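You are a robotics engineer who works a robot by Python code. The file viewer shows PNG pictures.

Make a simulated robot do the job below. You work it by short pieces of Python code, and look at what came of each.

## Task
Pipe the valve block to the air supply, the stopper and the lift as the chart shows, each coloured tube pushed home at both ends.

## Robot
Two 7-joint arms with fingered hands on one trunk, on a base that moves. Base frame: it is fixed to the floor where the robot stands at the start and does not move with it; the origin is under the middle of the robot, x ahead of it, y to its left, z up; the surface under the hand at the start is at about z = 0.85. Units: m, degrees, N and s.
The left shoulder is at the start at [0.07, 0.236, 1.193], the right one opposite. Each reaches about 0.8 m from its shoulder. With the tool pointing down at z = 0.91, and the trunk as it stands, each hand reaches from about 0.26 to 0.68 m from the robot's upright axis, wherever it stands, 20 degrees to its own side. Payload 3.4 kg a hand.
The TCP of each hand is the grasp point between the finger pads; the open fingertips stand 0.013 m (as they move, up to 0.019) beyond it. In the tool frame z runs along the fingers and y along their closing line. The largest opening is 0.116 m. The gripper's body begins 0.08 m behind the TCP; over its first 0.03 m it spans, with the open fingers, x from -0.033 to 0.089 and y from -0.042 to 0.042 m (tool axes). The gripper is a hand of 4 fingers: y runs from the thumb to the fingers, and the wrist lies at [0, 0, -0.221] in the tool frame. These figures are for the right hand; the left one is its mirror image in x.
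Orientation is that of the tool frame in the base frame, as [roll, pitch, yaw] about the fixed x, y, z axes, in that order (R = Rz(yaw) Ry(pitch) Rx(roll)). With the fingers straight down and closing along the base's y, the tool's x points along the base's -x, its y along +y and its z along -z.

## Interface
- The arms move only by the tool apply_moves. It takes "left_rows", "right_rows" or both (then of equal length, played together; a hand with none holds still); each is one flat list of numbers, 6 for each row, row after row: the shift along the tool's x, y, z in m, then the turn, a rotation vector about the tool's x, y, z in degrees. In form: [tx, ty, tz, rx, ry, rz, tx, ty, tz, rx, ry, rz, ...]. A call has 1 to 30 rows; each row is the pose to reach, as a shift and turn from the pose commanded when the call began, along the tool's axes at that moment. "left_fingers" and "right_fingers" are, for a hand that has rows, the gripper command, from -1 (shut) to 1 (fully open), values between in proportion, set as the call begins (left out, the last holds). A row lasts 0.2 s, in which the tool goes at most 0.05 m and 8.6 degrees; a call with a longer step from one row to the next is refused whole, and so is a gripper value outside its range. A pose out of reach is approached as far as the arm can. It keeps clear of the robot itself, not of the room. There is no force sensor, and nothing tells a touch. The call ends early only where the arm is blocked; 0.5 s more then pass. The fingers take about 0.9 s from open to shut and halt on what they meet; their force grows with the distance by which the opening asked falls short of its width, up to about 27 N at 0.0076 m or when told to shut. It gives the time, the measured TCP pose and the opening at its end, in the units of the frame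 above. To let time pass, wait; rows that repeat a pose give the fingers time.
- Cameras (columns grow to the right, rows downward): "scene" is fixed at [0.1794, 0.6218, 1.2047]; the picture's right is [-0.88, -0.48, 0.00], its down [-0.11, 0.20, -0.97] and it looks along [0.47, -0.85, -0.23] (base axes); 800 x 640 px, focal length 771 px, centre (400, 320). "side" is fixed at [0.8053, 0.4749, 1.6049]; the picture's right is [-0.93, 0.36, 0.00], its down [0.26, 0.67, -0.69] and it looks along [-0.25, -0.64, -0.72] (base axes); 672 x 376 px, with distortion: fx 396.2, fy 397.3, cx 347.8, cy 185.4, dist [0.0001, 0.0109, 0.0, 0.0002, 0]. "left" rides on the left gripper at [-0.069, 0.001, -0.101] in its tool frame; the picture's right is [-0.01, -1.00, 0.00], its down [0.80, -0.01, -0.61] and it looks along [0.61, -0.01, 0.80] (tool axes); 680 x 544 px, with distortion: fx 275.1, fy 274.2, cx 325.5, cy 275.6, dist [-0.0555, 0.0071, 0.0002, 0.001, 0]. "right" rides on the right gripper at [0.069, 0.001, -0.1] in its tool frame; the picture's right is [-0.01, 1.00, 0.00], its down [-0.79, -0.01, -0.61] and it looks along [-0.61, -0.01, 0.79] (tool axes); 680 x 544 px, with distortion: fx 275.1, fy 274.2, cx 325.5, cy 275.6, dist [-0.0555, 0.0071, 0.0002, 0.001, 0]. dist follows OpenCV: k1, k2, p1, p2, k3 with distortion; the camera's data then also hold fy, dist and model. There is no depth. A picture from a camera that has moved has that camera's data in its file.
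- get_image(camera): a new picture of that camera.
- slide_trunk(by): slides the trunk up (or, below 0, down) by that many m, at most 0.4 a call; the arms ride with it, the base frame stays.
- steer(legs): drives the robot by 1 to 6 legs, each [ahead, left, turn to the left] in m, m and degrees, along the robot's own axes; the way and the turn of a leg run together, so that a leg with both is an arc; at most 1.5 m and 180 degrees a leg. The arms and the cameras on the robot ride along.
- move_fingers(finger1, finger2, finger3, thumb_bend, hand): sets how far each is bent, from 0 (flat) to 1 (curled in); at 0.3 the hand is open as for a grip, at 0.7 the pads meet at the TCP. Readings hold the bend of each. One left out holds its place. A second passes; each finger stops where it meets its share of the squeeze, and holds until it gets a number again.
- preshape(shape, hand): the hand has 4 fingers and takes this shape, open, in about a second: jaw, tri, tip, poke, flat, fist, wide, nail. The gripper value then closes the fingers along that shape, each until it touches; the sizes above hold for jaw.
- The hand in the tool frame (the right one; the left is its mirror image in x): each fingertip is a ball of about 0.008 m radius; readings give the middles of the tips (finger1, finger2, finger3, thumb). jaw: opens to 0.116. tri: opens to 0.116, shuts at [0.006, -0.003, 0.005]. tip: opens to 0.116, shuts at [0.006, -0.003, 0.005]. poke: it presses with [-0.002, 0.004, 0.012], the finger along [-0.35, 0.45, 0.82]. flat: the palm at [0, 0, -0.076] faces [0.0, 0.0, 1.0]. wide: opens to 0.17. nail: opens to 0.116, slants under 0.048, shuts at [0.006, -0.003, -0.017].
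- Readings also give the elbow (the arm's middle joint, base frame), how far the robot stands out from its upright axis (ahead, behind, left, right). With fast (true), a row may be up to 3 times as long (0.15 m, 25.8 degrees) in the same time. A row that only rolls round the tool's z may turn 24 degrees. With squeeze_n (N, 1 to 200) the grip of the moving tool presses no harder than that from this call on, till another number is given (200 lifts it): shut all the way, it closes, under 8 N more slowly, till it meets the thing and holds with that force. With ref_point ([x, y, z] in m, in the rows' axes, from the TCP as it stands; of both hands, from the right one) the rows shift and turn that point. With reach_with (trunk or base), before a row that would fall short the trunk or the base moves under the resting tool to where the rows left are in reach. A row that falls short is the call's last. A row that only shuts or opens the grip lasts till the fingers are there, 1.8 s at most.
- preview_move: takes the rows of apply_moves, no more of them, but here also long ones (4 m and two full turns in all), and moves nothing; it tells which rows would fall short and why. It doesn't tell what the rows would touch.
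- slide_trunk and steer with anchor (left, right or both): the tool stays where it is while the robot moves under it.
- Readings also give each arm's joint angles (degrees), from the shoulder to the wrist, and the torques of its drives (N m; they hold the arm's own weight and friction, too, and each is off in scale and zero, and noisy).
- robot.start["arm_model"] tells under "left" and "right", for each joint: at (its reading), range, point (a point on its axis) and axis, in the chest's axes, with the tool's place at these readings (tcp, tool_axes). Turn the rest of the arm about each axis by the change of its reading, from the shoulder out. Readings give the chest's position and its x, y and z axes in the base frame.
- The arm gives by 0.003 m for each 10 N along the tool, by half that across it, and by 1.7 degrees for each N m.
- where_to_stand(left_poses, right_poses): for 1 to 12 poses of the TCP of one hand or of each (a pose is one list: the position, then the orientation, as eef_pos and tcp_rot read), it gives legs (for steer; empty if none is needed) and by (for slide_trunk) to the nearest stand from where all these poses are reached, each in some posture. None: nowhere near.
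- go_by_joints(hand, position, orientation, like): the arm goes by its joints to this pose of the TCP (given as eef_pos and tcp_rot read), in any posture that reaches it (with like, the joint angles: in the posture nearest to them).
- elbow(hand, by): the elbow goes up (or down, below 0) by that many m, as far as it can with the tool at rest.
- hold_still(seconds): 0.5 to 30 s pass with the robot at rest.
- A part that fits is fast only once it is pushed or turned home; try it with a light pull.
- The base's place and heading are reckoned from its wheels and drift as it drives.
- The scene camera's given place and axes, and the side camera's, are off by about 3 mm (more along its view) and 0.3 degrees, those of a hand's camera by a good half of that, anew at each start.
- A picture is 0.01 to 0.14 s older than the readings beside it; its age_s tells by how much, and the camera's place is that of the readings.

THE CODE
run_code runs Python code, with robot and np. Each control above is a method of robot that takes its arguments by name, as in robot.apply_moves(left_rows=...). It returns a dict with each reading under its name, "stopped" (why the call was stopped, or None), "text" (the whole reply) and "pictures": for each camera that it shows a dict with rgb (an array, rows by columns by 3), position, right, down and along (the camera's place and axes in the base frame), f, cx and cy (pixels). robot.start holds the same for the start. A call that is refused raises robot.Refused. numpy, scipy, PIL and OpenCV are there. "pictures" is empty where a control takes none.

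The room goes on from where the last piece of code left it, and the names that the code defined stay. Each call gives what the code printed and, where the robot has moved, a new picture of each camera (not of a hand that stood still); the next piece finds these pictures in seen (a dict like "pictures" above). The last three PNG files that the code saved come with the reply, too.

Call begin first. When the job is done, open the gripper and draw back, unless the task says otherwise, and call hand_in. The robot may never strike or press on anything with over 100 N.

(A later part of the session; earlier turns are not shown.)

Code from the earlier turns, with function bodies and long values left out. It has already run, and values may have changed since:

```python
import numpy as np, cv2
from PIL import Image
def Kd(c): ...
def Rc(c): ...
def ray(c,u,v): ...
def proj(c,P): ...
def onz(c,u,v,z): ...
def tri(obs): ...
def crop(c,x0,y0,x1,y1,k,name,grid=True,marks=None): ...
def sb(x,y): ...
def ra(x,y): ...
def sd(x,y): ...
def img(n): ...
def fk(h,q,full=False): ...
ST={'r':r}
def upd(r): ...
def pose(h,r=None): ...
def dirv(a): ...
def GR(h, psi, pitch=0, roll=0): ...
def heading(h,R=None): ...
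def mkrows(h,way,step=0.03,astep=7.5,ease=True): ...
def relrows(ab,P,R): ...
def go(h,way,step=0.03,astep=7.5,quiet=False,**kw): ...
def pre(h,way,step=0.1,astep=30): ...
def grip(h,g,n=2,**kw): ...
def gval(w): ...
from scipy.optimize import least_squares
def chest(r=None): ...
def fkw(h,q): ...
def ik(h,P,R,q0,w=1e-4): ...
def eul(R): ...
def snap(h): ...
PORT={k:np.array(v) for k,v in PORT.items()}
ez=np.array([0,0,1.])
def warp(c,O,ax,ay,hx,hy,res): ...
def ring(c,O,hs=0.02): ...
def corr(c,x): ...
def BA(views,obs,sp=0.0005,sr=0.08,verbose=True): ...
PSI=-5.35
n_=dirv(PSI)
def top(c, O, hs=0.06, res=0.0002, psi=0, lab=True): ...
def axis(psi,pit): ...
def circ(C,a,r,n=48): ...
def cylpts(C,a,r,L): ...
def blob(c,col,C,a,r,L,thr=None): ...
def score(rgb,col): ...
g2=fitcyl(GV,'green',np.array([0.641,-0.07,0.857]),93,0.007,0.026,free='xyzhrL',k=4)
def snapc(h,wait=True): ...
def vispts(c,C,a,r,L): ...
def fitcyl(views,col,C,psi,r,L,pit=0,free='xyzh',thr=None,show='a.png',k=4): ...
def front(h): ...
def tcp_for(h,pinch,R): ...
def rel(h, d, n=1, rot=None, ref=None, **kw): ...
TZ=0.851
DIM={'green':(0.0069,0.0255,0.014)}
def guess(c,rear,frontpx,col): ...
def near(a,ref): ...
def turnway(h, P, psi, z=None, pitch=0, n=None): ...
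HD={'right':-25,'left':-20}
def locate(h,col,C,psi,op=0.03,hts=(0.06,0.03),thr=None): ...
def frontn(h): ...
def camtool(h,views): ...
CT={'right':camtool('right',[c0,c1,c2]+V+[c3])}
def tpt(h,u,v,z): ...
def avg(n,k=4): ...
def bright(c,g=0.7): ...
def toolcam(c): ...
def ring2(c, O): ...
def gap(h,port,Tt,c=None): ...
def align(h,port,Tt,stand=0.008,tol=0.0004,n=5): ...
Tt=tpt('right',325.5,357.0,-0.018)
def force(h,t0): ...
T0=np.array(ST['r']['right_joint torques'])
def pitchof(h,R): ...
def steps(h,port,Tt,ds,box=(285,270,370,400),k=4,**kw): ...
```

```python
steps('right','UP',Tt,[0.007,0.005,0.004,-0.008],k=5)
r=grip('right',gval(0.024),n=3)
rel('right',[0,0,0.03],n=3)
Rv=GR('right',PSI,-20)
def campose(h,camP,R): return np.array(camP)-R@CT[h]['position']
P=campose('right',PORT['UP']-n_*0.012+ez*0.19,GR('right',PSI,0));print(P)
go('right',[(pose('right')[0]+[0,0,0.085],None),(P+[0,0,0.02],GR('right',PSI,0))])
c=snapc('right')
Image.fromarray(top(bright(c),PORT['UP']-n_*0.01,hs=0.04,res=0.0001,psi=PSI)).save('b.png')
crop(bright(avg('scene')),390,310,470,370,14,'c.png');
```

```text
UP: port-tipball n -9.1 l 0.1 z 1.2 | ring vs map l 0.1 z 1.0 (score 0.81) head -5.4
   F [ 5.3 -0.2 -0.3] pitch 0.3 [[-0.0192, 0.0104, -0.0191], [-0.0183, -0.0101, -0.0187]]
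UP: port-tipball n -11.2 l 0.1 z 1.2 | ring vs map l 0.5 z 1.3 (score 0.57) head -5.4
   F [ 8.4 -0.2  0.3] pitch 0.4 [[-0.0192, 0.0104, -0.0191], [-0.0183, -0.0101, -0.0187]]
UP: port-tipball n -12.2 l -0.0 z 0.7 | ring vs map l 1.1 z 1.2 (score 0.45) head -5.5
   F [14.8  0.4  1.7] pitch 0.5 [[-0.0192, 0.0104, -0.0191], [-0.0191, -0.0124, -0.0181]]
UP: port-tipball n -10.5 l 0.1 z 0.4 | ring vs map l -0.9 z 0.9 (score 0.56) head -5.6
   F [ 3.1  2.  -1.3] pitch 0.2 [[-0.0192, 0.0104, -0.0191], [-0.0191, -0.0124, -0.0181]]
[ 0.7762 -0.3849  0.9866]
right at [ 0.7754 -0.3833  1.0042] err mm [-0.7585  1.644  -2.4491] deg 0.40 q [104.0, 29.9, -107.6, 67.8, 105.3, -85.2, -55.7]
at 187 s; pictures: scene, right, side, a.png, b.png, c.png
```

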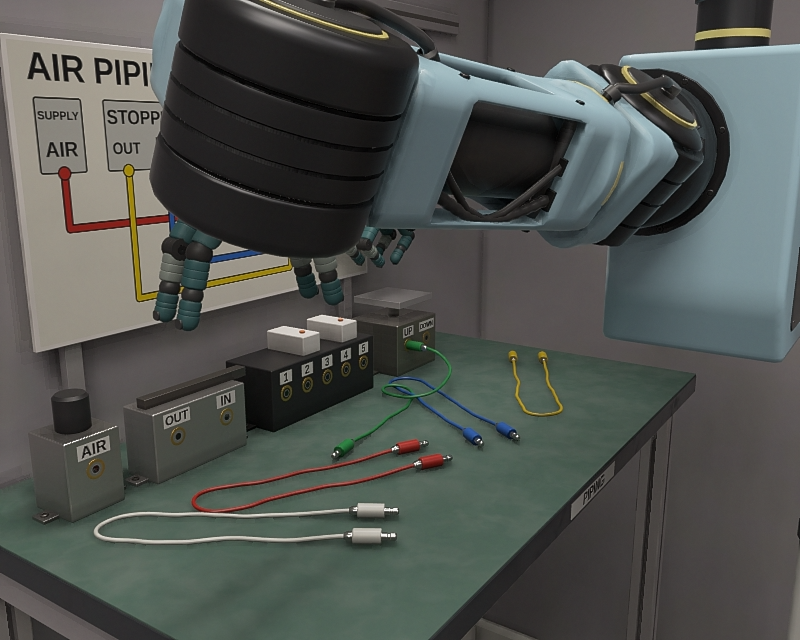

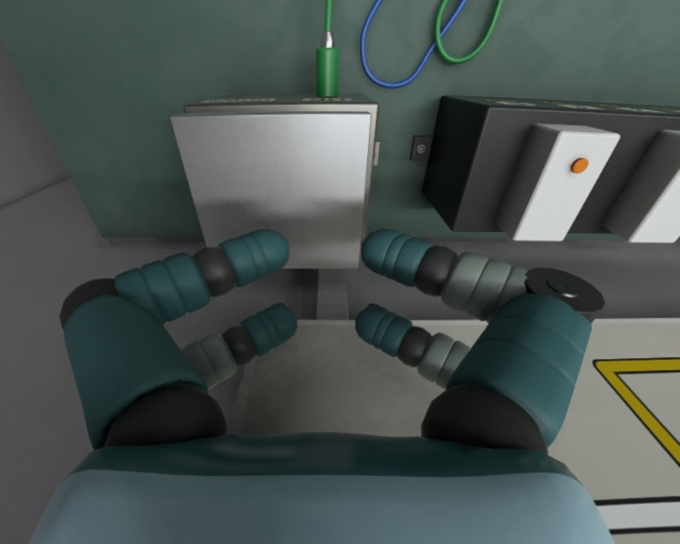

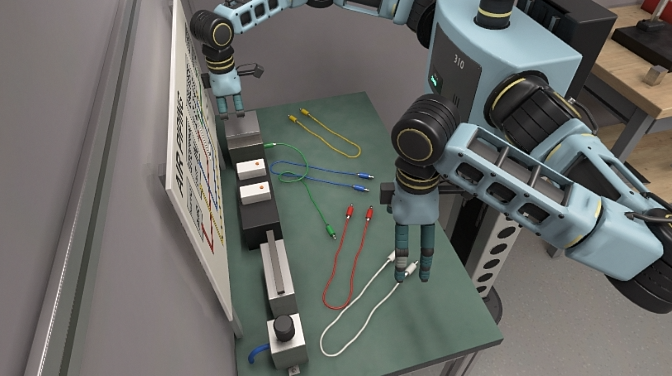

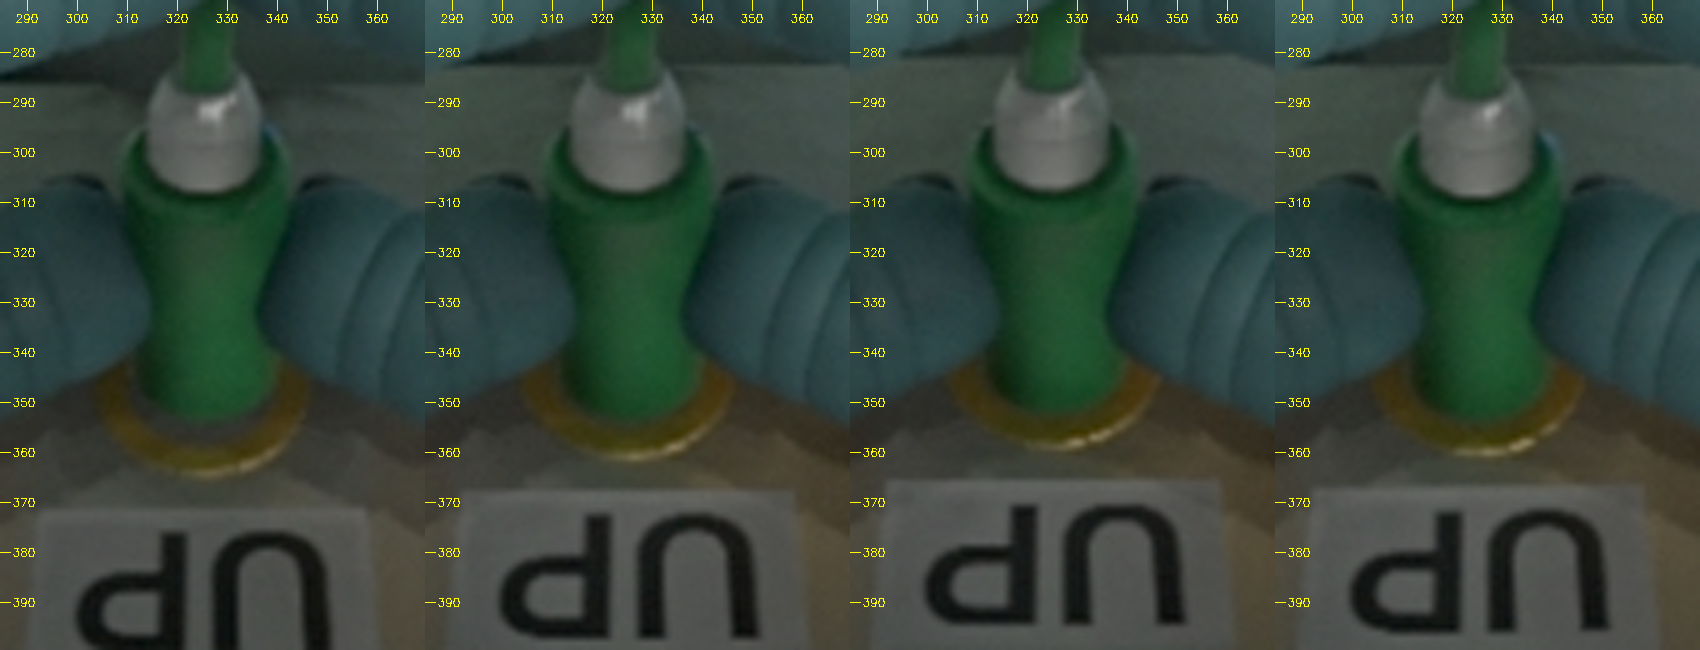

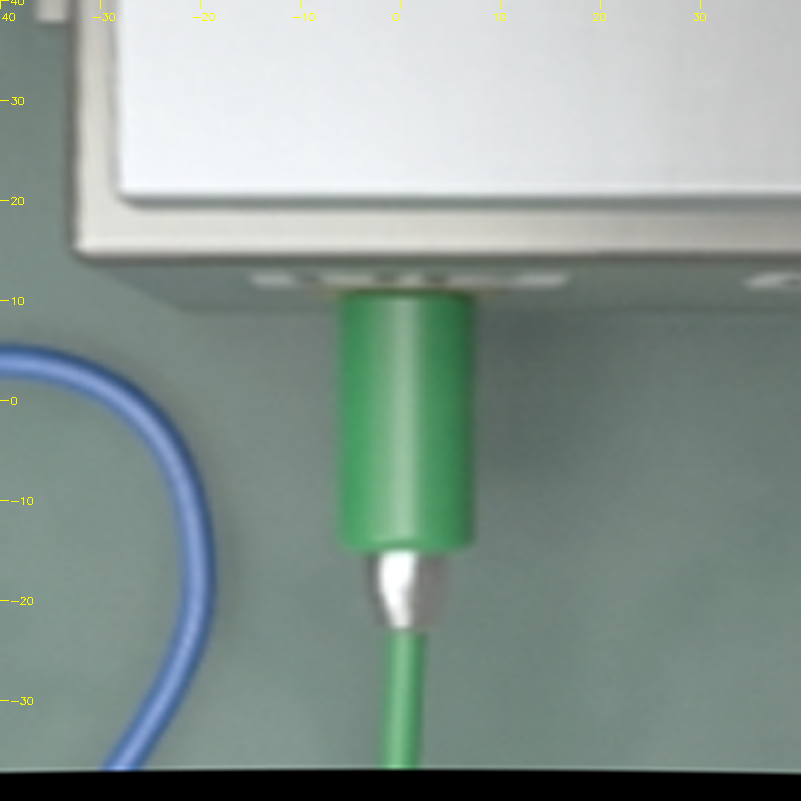

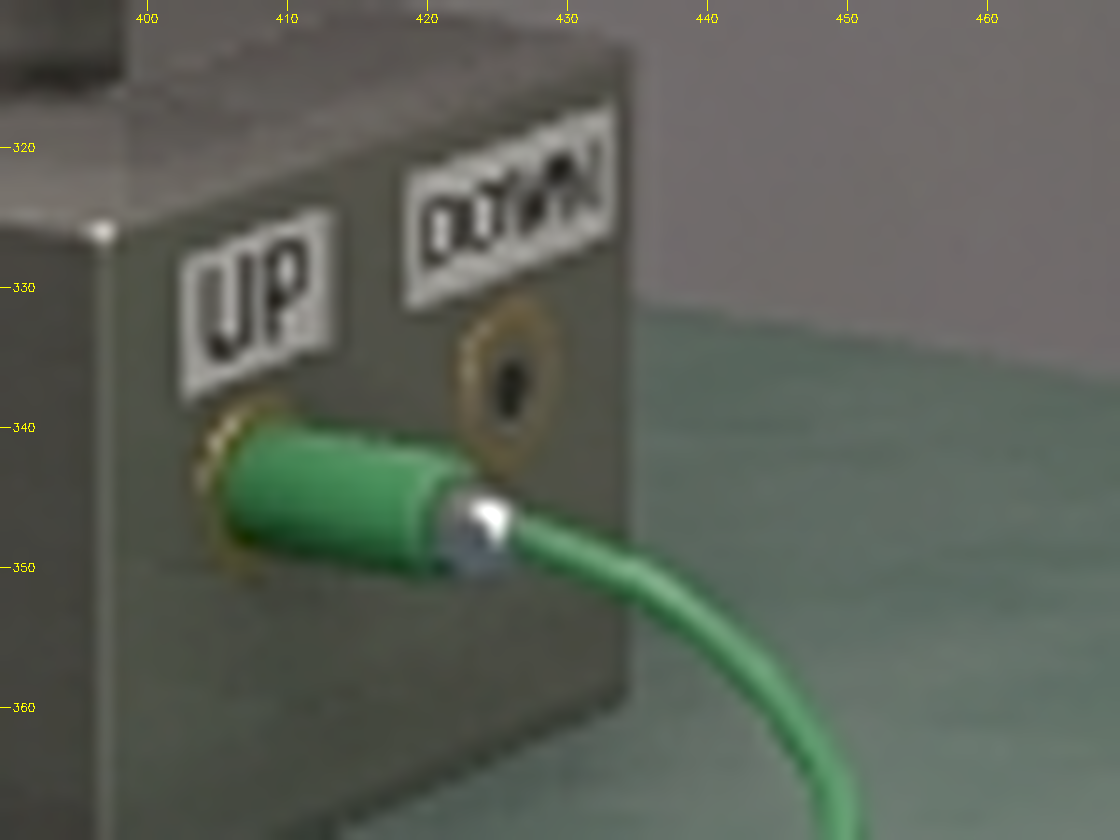

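```python
go('right',([0.68,-0.37,1.0],None))
DIM['green']=(0.0068,0.026,0.014)
def tcpn(h,pinch,R): return np.array(pinch)-R@frontn(h)
def locate(h,col,C,psi,op=0.026,ht=0.06,thr=None,fw=(0.045,0.035),free='xyh'):
    r_,L,_=DIM[col];V=[]
    for i,f in enumerate(fw):
        P=tcpn(h,np.r_[C[:2],TZ+0.009+ht]+dirv(psi)*f,GR(h,psi))
        go(h,turnway(h,P,psi),quiet=True,**{h+'_fingers':gval(op),'squeeze_n':200})
        c=snapc(h);V.append(c);x=fitcyl([c],col,np.r_[C[:2],TZ+r_],psi,r_,L,free=free,thr=thr,show=None)
        C,psi=x[:3],x[3]
    x=fitcyl(V,col,C,psi,x[5],x[6],free=free,thr=thr,show='f.png')
    ST['V']=V;ST['fit']=x
    return x[:3],x[3]
go('right',turnway('right',[0.64,-0.2,0.96],40))
C,psi=locate('right','green',g2[:3],94)
```

```text
right at [ 0.6794 -0.3697  1.0016] err mm [-0.6  0.3  1.6] deg 0.14 q [109.2, 45.2, -109.4, 100.1, 102.1, -82.3, -39.2]
right at [ 0.6401 -0.2002  0.9582] err mm [ 0.1 -0.2 -1.8] deg 0.25 q [102.0, 21.3, -105.8, 100.7, 99.2, -76.9, -59.0]
fit C [ 0.6382 -0.0687  0.8578] head 95.1 pitch 0.0 r 6.80 L 26.0 rms 0.89
fit C [ 0.6373 -0.0691  0.8578] head 95.5 pitch 0.0 r 6.80 L 26.0 rms 0.99
fit C [ 0.6378 -0.0689  0.8578] head 95.0 pitch 0.0 r 6.80 L 26.0 rms 1.14
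at 194 s; pictures: scene, right, side, f.png
```

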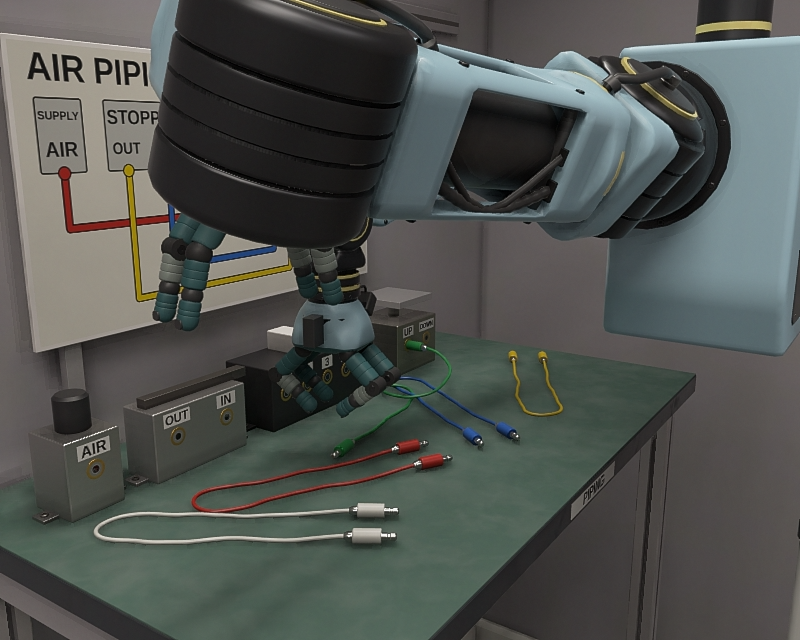

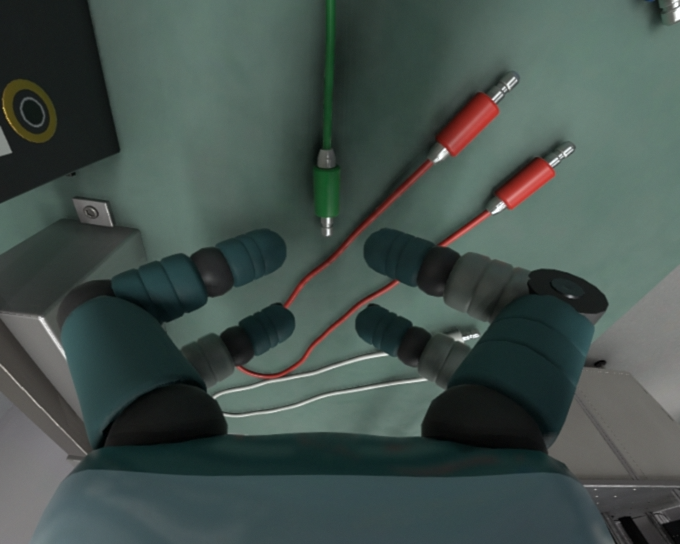

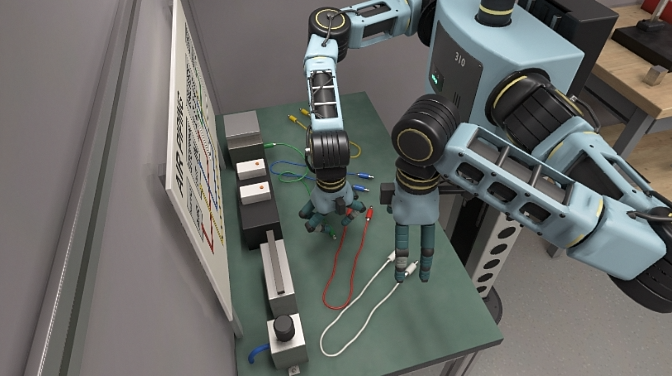

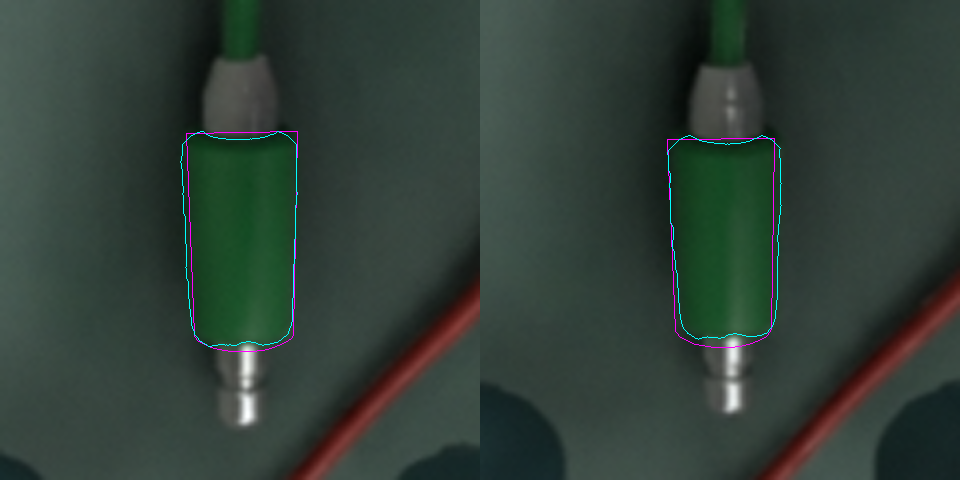

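```python
def grab(h,col,C,psi,back=0.003,zc=0.8575,sq=8,lift=0.024,op=None):
    R=GR(h,psi);pin=np.r_[C[:2],zc]-dirv(psi)*back
    kw={h+'_fingers':gval(op)} if op else {}
    go(h,[(tcpn(h,pin+[0,0,0.04],R),R),(tcpn(h,pin+[0,0,0.012],R),R)],step=0.015,quiet=True,**kw);HD[h]=near(psi,HD[h])
    upd(robot.hold_still(seconds=0.5));t0=np.array(ST['r'][h+'_joint torques'])
    go(h,(tcpn(h,pin,R),R),step=0.004,quiet=True)
    f=force(h,t0);print('down',pose(h)[0],f.round(1))
    for i in range(3):
        if f[2]<-1.2: break
        rel(h,[0,0,-0.0008]);f=force(h,t0);print('down',pose(h)[0],f.round(1))
    r=grip(h,-1,n=1,squeeze_n=sq);print(r[h+'_fingertips'])
    c0=snapc(h)
    rel(h,[0,0,lift],n=max(1,int(lift/0.008)))
    c1=snapc(h);print(ST['r'][h+'_fingertips'])
    Image.fromarray(np.hstack([crop(bright(c),280,220,375,390,6,None) for c in (c0,c1)])).save('a.png')
    return c0,c1
c0,c1=grab('right','green',C,psi)
```

```text
down [ 0.6392 -0.0904  0.8407] [-1.2  1.  -6.1]
[[0.0185, 0.0129, -0.0181], [-0.0186, 0.0127, -0.0166], [-0.0187, -0.0145, -0.0177], [0.019, -0.0113, -0.0178]]
[[0.0185, 0.0075, -0.0168], [-0.0187, 0.0121, -0.018], [-0.0193, -0.0123, -0.018], [0.0183, -0.0061, -0.0171]]
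at 201 s; pictures: scene, right, side, a.png
```

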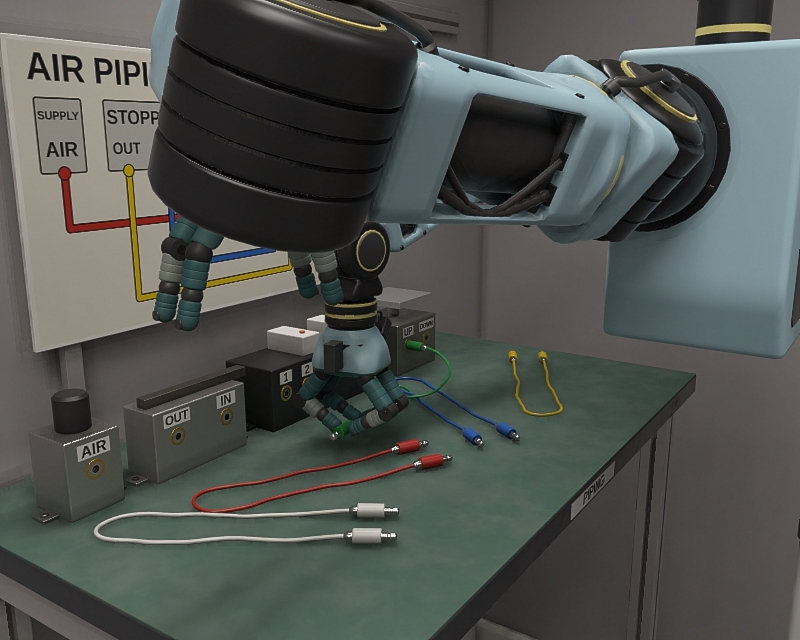

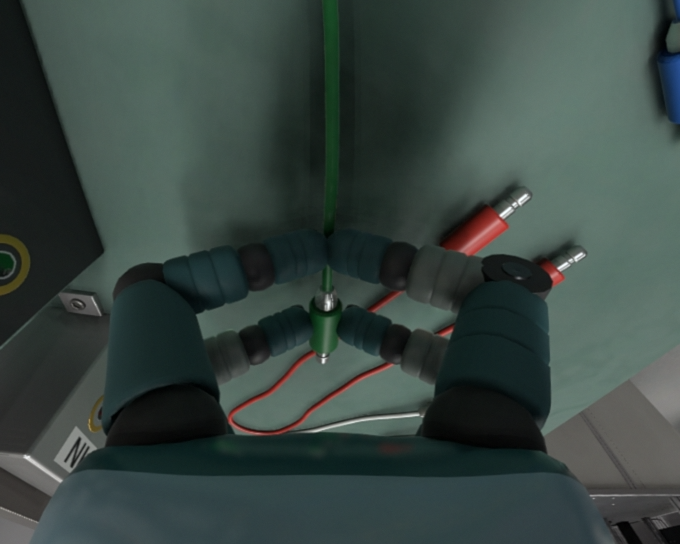

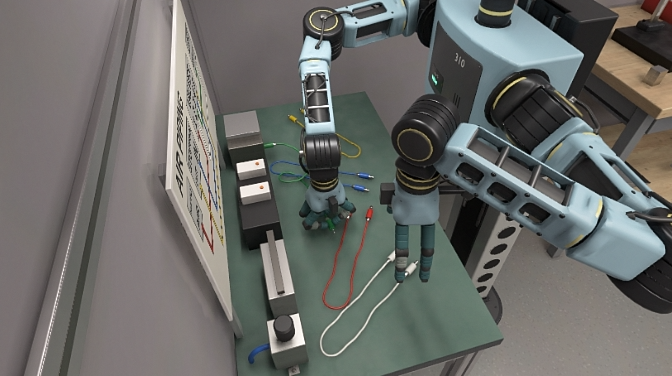

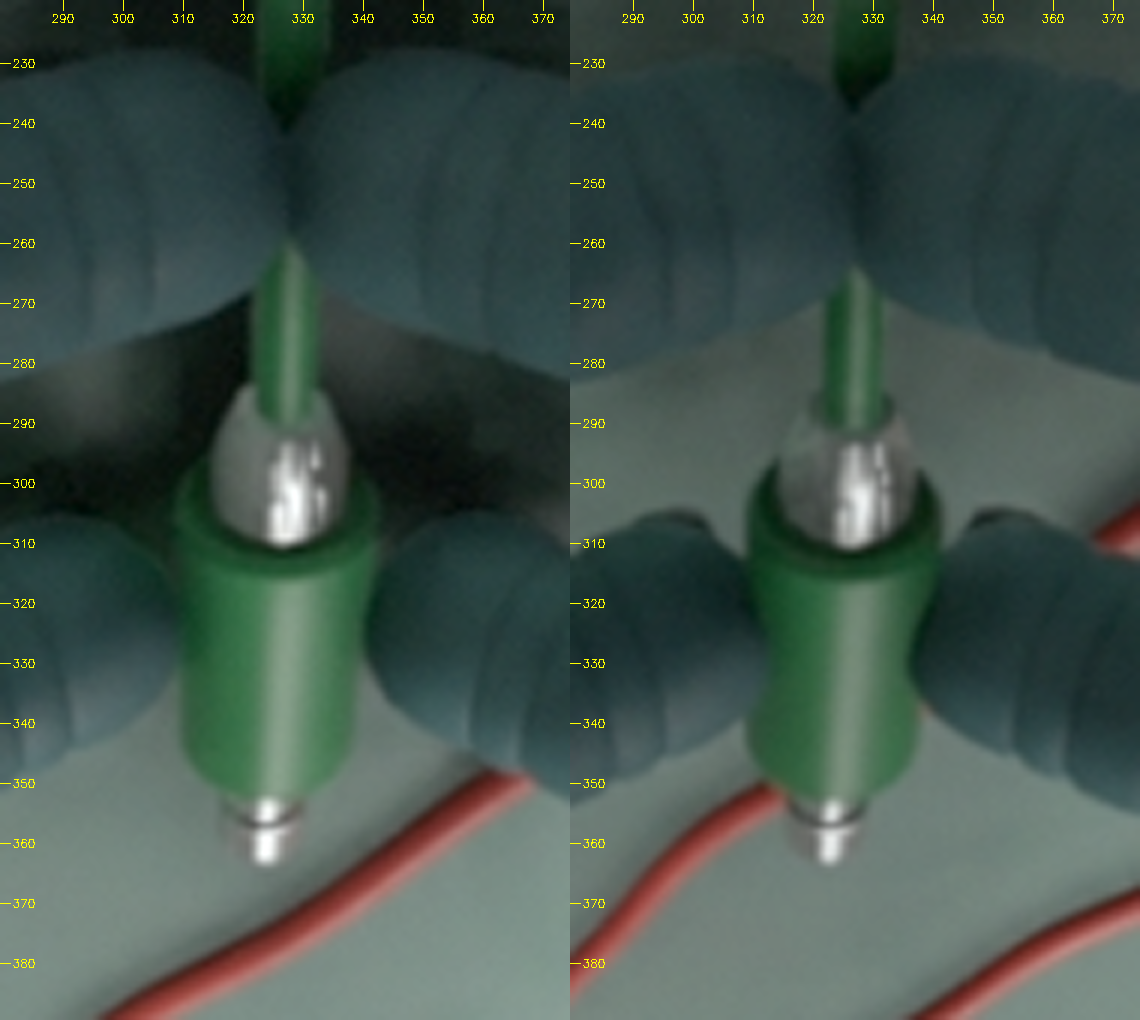

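```python
def toport(h,port,psi=None,roll=0,via=(),stand=0.02,reach=0.029,pitch=0):
    psi=PSI if psi is None else psi
    R=GR(h,psi,pitch,roll);P=tcpn(h,PORT[port]-n_*(stand+reach),R)
    way=[]
    for Pv,pv in via:
        go(h,turnway(h,Pv,pv),step=0.015,astep=6,quiet=True)
    go(h,turnway(h,P-n_*0.015+ez*0.005,psi)+[(P,R)],step=0.015,astep=6)
    c=snapc(h);print(ST['r'][h+'_fingertips'])
    crop(bright(c),270,260,380,420,7,'a.png');return c
c=toport('right','V3',via=[([0.635,-0.11,0.90],70)])
```

```text
right at [ 0.6703 -0.1812  0.879 ] err mm [ 0.9539 -1.8062  0.9318] deg 0.30 q [94.1, 12.4, -111.8, 87.4, 95.1, -69.4, -17.2]
[[0.0185, 0.0075, -0.0168], [-0.0187, 0.0121, -0.018], [-0.0193, -0.0123, -0.018], [0.0183, -0.0061, -0.0171]]
at 207 s; pictures: scene, right, side, a.png
```

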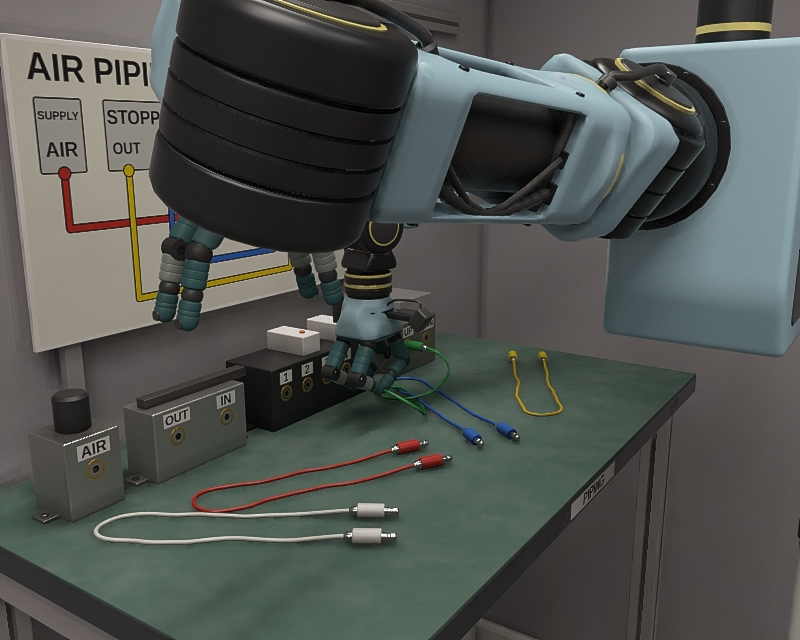

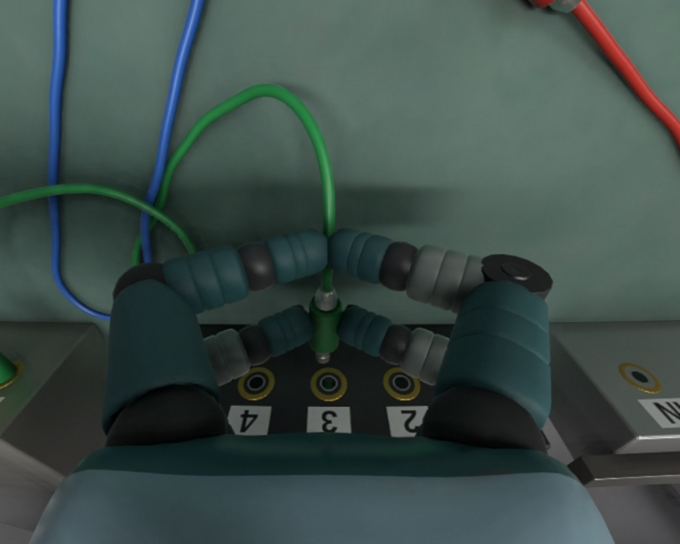

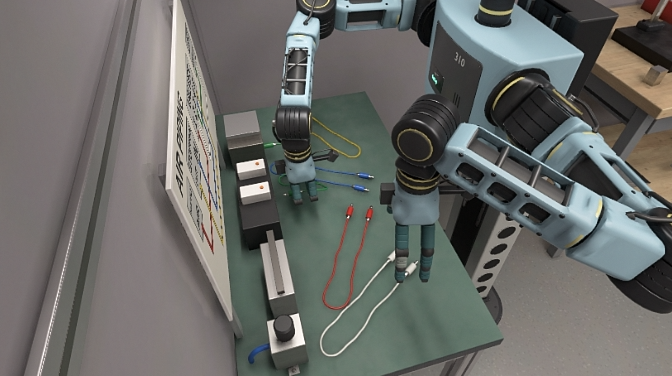

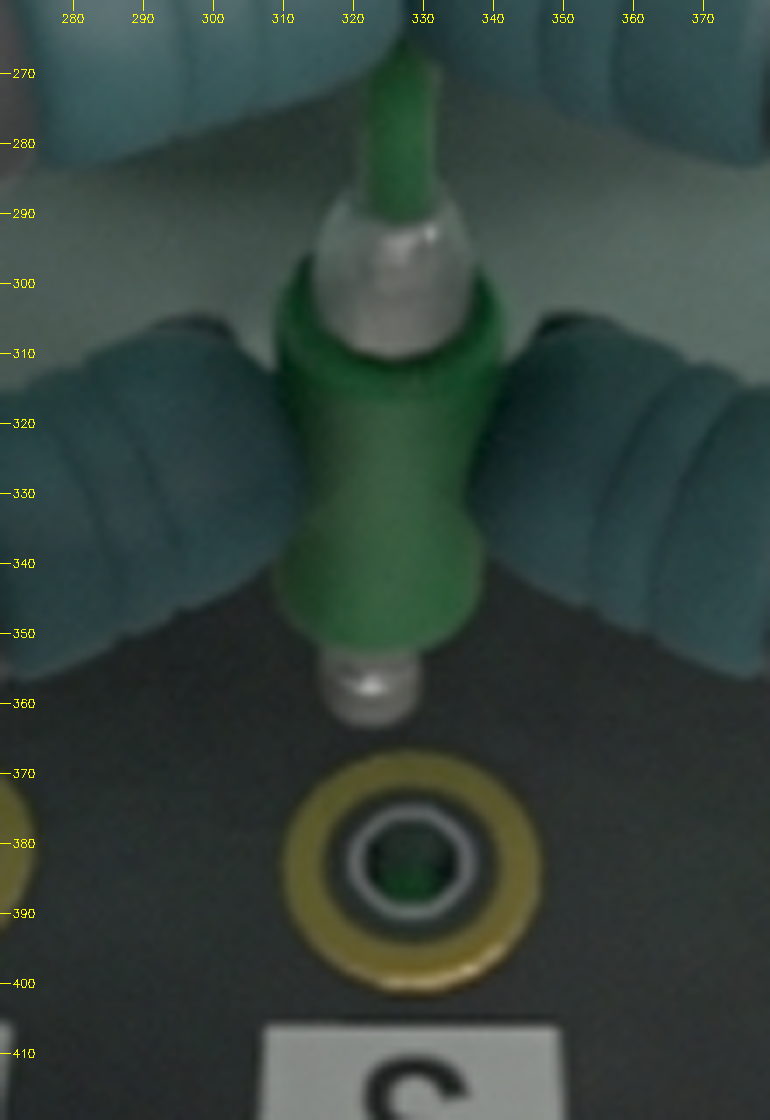

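```python
def inhand(h,col,rim,tip,zp=-0.018,rt=0.0033):
    r_,L,Lt=DIM[col];sg=-1 if h=='right' else 1
    def geo(x):
        a=np.array([sg*np.cos(x[2]),x[3],-np.sin(x[2])]);a/=np.linalg.norm(a);up=np.array([-sg*np.sin(x[2]),0,-np.cos(x[2])])
        pin=np.array([sg*0.019,x[1],zp]);rear=pin-a*x[0]
        return rear+up*(r_-0.0003),rear+a*(L+Lt-rt),a
    def f(x):
        A,B,_=geo(x);return (proj(CT[h],[A,B])-[rim,tip]).ravel()
    o=least_squares(f,[0.012,0,0,0],x_scale=[1e-3,1e-3,.02,.02],diff_step=None);A,B,a=geo(o.x)
    print('pinch %.1f mm before rear, pitch %.1f, side %.1f deg, tipball'%(o.x[0]*1e3,np.degrees(o.x[2]),np.degrees(o.x[3])),B)
    return B,a
def straighten(h,a,Tt,maxp=8):
    R=pose(h)[1];aw=R@a;ax=np.cross(aw,n_);ang=np.degrees(np.arcsin(np.linalg.norm(ax)))
    print('turning by',ax/np.linalg.norm(ax)*ang)
    if ang>0.7: rel(h,[0,0,0],n=int(ang/4)+1,rot=ax/np.linalg.norm(ax)*ang,ref=Tt)
inhand('right','green',(326.3,314.3),(325.5,357.0))
Tt,a=inhand('right','green',(325.4,316),(322.5,356.4))
straighten('right',a,Tt)
d,c=align('right','V3',Tt,stand=0.009)
T0=np.array(ST['r']['right_joint torques'])
steps('right','V3',Tt,[0.004,0.003,0.003,0.003],k=5)
```

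```text
pinch 13.1 mm before rear, pitch -0.8, side -0.8 deg, tipball [-0.0426  0.     -0.0177]
pinch 12.7 mm before rear, pitch -2.3, side -2.5 deg, tipball [-0.043  -0.0014 -0.017 ]
turning by [-0.2113 -2.2566  2.6021]
V3: port-tipball n 24.7 l 2.0 z 0.3 | ring vs map l 0.7 z 0.7 (score 0.95) head -3.0
V3: port-tipball n 9.8 l 0.9 z -0.5 | ring vs map l -0.9 z 0.1 (score 0.97) head -3.0
V3: port-tipball n 8.9 l -0.2 z 0.7 | ring vs map l -0.8 z -0.2 (score 0.97) head -3.0
V3: port-tipball n 7.8 l 0.0 z -0.1 | ring vs map l -1.2 z 1.2 (score 0.97) head -3.0
V3: port-tipball n 5.0 l 0.1 z -0.4 | ring vs map l -0.7 z 0.3 (score 0.95) head -3.0
   F [0.  0.  0.1] pitch 2.2 [[-0.0187, 0.0121, -0.018], [-0.0193, -0.0123, -0.018]]
V3: port-tipball n 2.4 l 0.0 z -0.8 | ring vs map l -0.3 z 0.3 (score 0.96) head -3.0
   F [0.1 0.  0.4] pitch 2.2 [[-0.0187, 0.0121, -0.018], [-0.0193, -0.0123, -0.018]]
V3: port-tipball n 0.0 l -0.5 z 0.0 | ring vs map l -0.0 z 0.2 (score 0.97) head -3.0
   F [1.8 0.3 0.2] pitch 2.3 [[-0.0187, 0.0121, -0.018], [-0.0193, -0.0123, -0.018]]
V3: port-tipball n -3.5 l -0.2 z -0.0 | ring vs map l 0.8 z 1.1 (score 0.92) head -3.1
   F [1.9 0.2 0.2] pitch 2.3 [[-0.0187, 0.0121, -0.018], [-0.0193, -0.0123, -0.018]]
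at 217 s; pictures: scene, right, side, a.png
```

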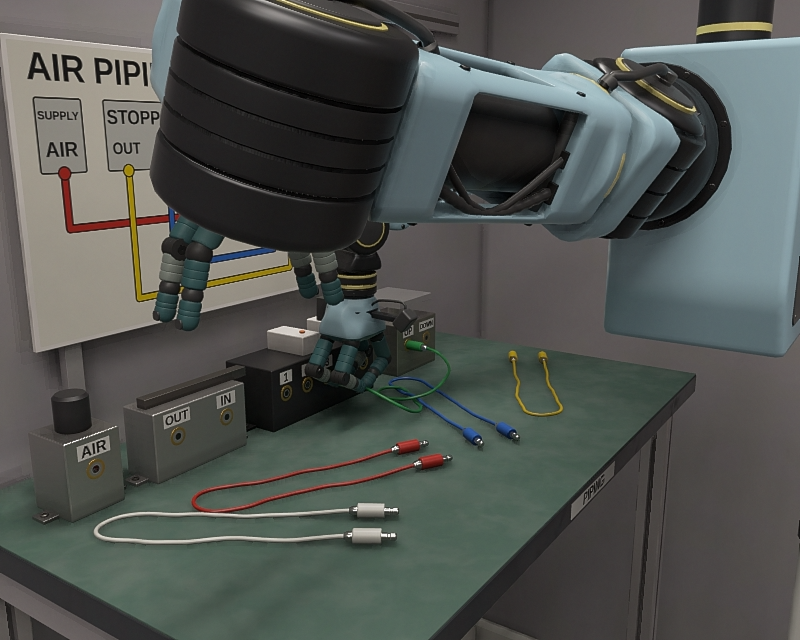

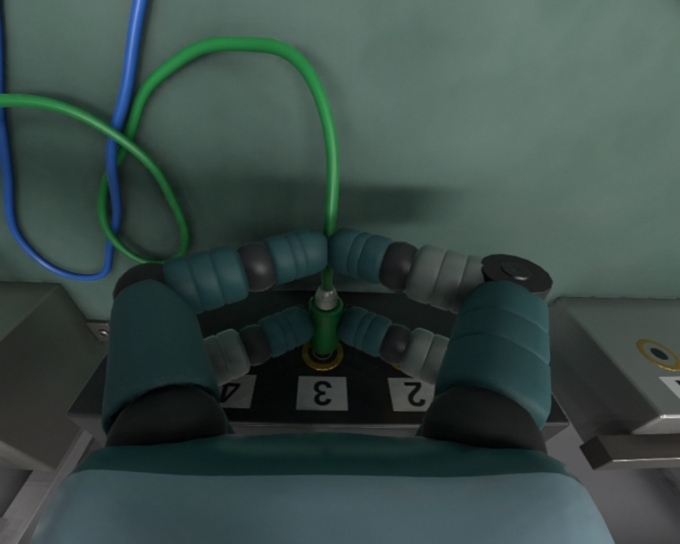

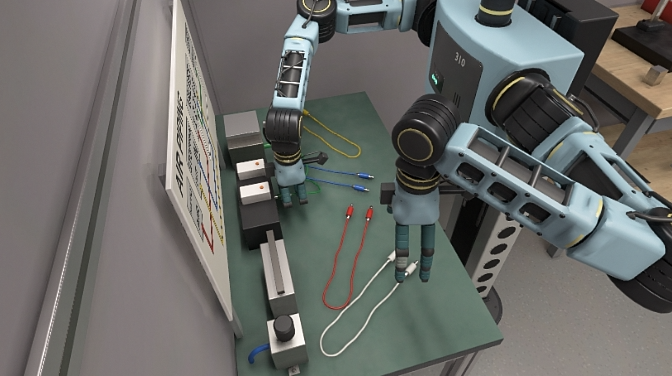

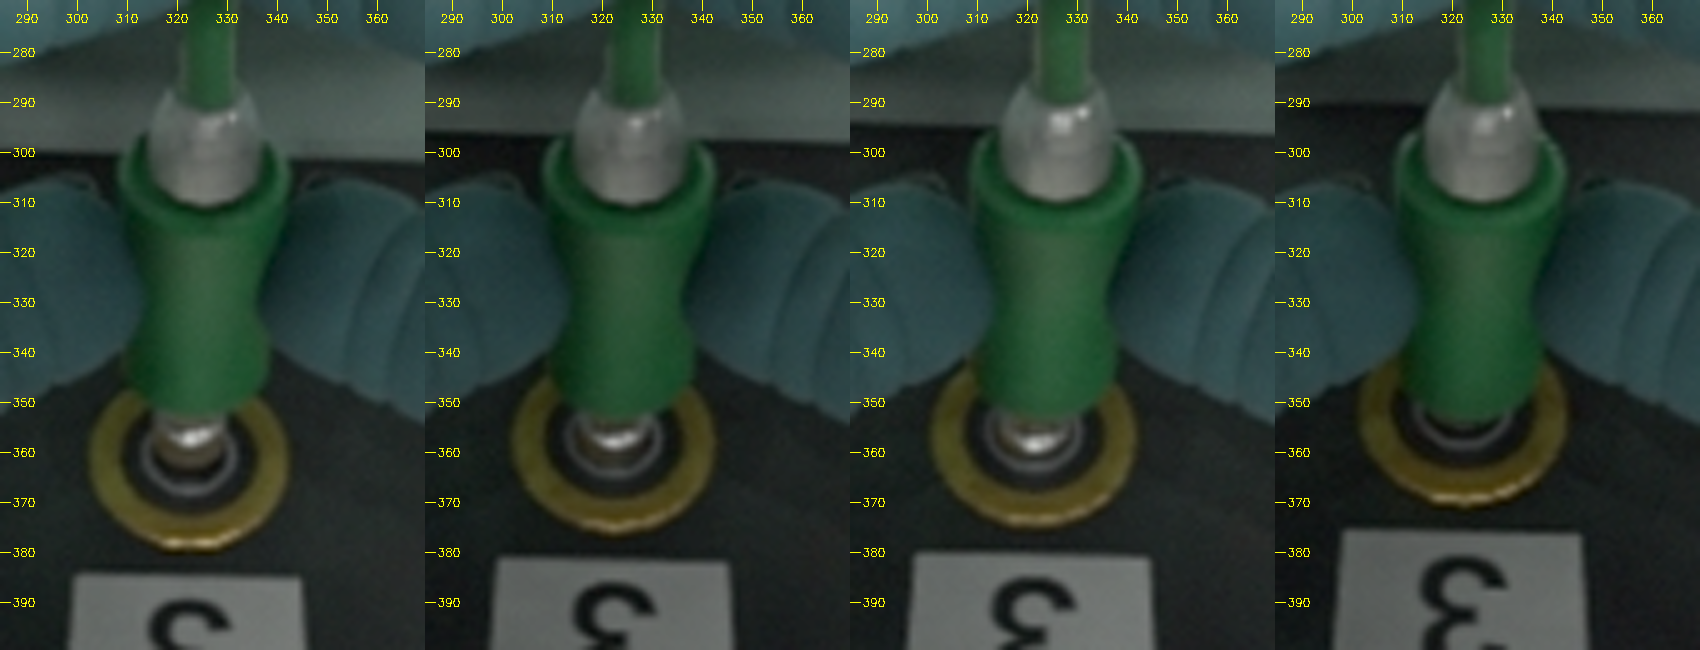

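```python
def home(h,port,Tt,Fmax=14,sq=15,maxn=10,box=(285,270,370,400)):
    T=[];tot=0
    for i in range(maxn):
        rel(h,n_*0.003,squeeze_n=sq);upd(robot.hold_still(seconds=0.5));c=snapc(h,False);P,R=toolcam(c);f=force(h,T0)
        print('depth %.1f'%((P+R@Tt-PORT[port])@n_*1e3),'F',f.round(1),ST['r'][h+'_fingertips'][1:3]);T.append(crop(bright(c),*box,4,None))
        if f[0]>Fmax: break
    rel(h,-n_*max(f[0]-2.5,0)*0.00062,n=2);c=snapc(h);P,R=toolcam(c);print('unloaded depth %.1f'%((P+R@Tt-PORT[port])@n_*1e3),force(h,T0).round(1))
    T.append(crop(bright(c),*box,4,None))
    Image.fromarray(np.hstack(T[-5:])).save('a.png')
home('right','V3',Tt)
```

```text
depth 5.5 F [5.4 0.6 0.1] [[-0.0186, 0.0109, -0.0191], [-0.0185, -0.0113, -0.0188]]
depth 7.2 F [ 8.8 -0.1  0.9] [[-0.0186, 0.0109, -0.0191], [-0.0185, -0.0113, -0.0188]]
depth 10.4 F [7.  0.4 0.7] [[-0.0186, 0.0109, -0.0191], [-0.0185, -0.0113, -0.0188]]
depth 11.3 F [11.9  0.9  1.4] [[-0.0186, 0.0109, -0.0191], [-0.0185, -0.0113, -0.0188]]
depth 12.0 F [15.4  0.9  2.3] [[-0.0186, 0.0109, -0.0191], [-0.0185, -0.0113, -0.0188]]
unloaded depth 10.9 [3.5 1.6 0.2]
at 224 s; pictures: scene, right, side, a.png
```

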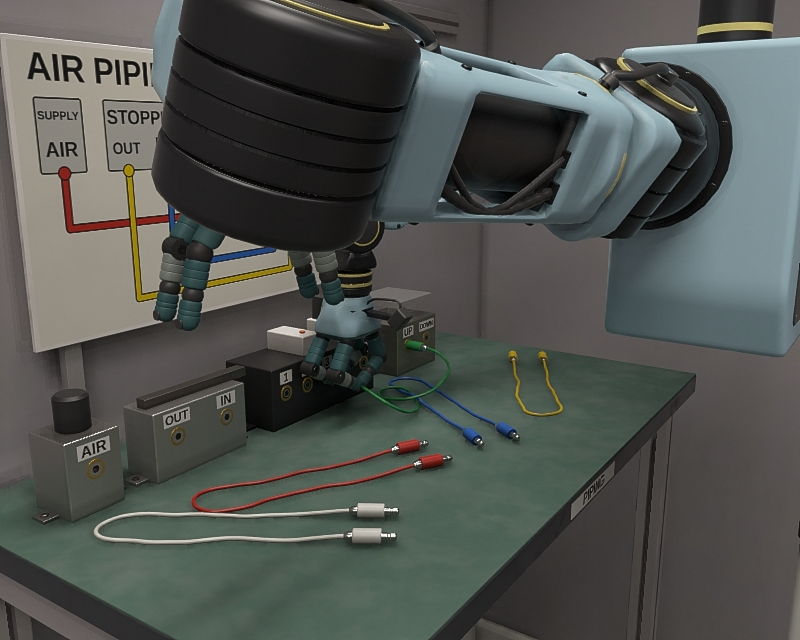

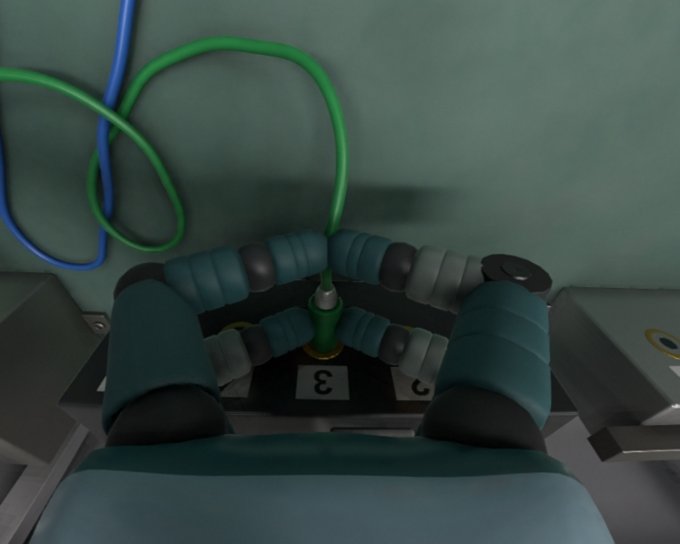

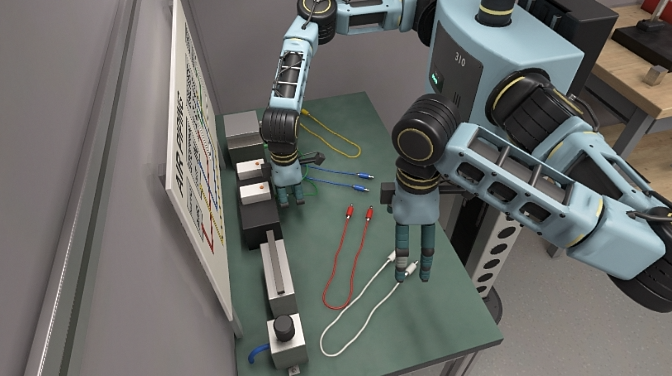

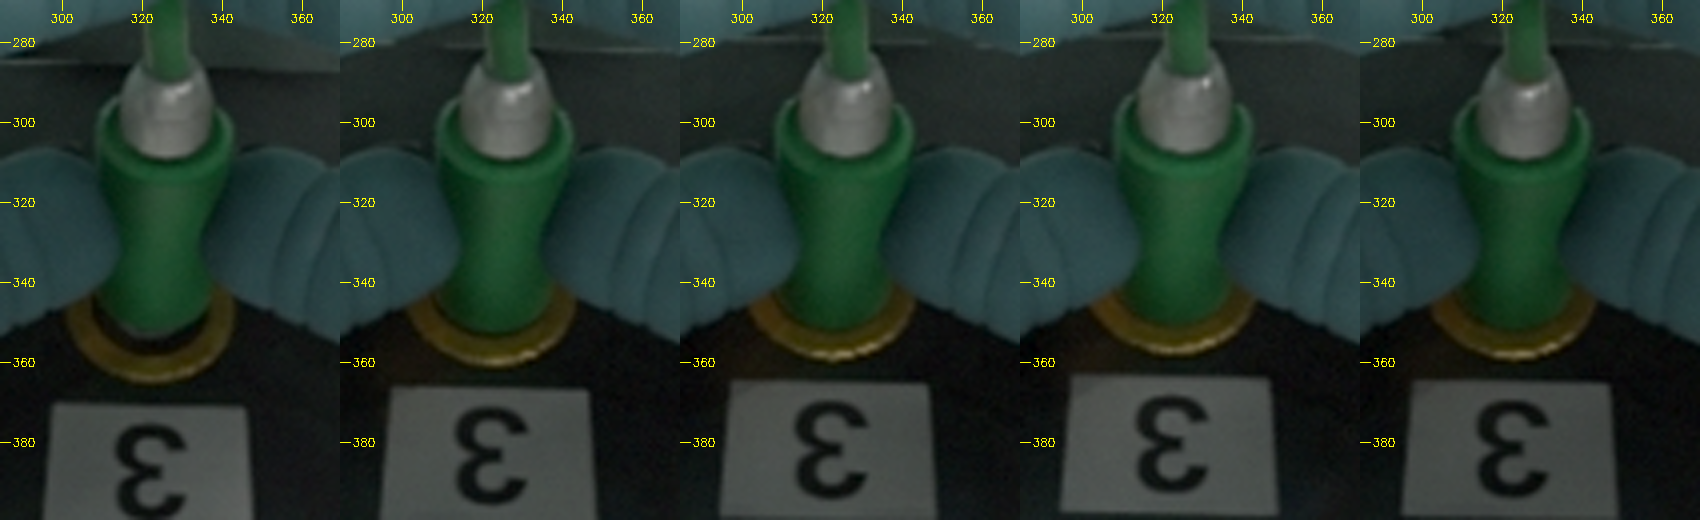

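```python
def release(h,op=0.024,roll_up=None):
    grip(h,gval(op),n=3,squeeze_n=200)
    rel(h,-n_*0.003+(ez if roll_up is None else roll_up)*0.012,n=2)
    rel(h,-n_*0.008+ez*0.04,n=3)
def inspect(h,port,name='b.png',off=0.04):
    R=GR(h,PSI);P=campose(h,PORT[port]-n_*off+ez*0.185,R);HD[h]=near(PSI,HD[h])
    p=pose(h)[0];go(h,[(np.r_[p[:2],max(p[2],P[2])],R),(P,R)],quiet=True)
    c=snapc(h);w=top(bright(c),PORT[port]-n_*0.01,hs=0.04,res=0.0001,psi=PSI)
    if name: Image.fromarray(w).save(name)
    return w
release('right');inspect('right','V3')
go('right',([0.58,-0.42,1.02],None))
Pt=np.array([0.56,0.16,1.12])
upd(robot.preshape(shape='nail',hand='left'))
go('left',(Pt,GR('left',PSI)),left_fingers=gval(0.026))
q,e=ik('left',Pt,GR('left',PSI),np.array([130,80,-110,125,110,-100,-40],float));print(q,e)
try:
    r=upd(robot.go_by_joints(hand='left',position=list(Pt),orientation=eul(GR('left',PSI)),like=[float(a) for a in q]));print(r['left_joint angles'])
except robot.Refused as e: print('refused',e)
HD['left']=PSI
```

```text
right at [ 0.7639 -0.1881  0.9847] err mm [-2.8165  1.179   3.1278] deg 0.15 q [99.3, 3.8, -103.7, 58.4, 104.7, -84.0, -37.9]
right at [ 0.5827 -0.4197  1.0208] err mm [2.7 0.3 0.8] deg 0.22 q [111.8, 68.8, -105.4, 123.9, 99.1, -89.8, -36.6]
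left at [0.5594 0.1561 1.1194] err mm [-0.6 -3.9 -0.6] deg 0.27 q [129.1, 87.9, -98.1, 131.3, -67.4, 111.7, 138.2]
[ 135.4118   87.7171 -105.0676  130.6261  112.0662 -111.4317  -42.5297] 6.5827929125443606e-06
[117.6, 88.8, -86.7, 131.4, 112.1, -112.0, -42.2]
at 240 s; pictures: scene, right, left, side, b.png
```

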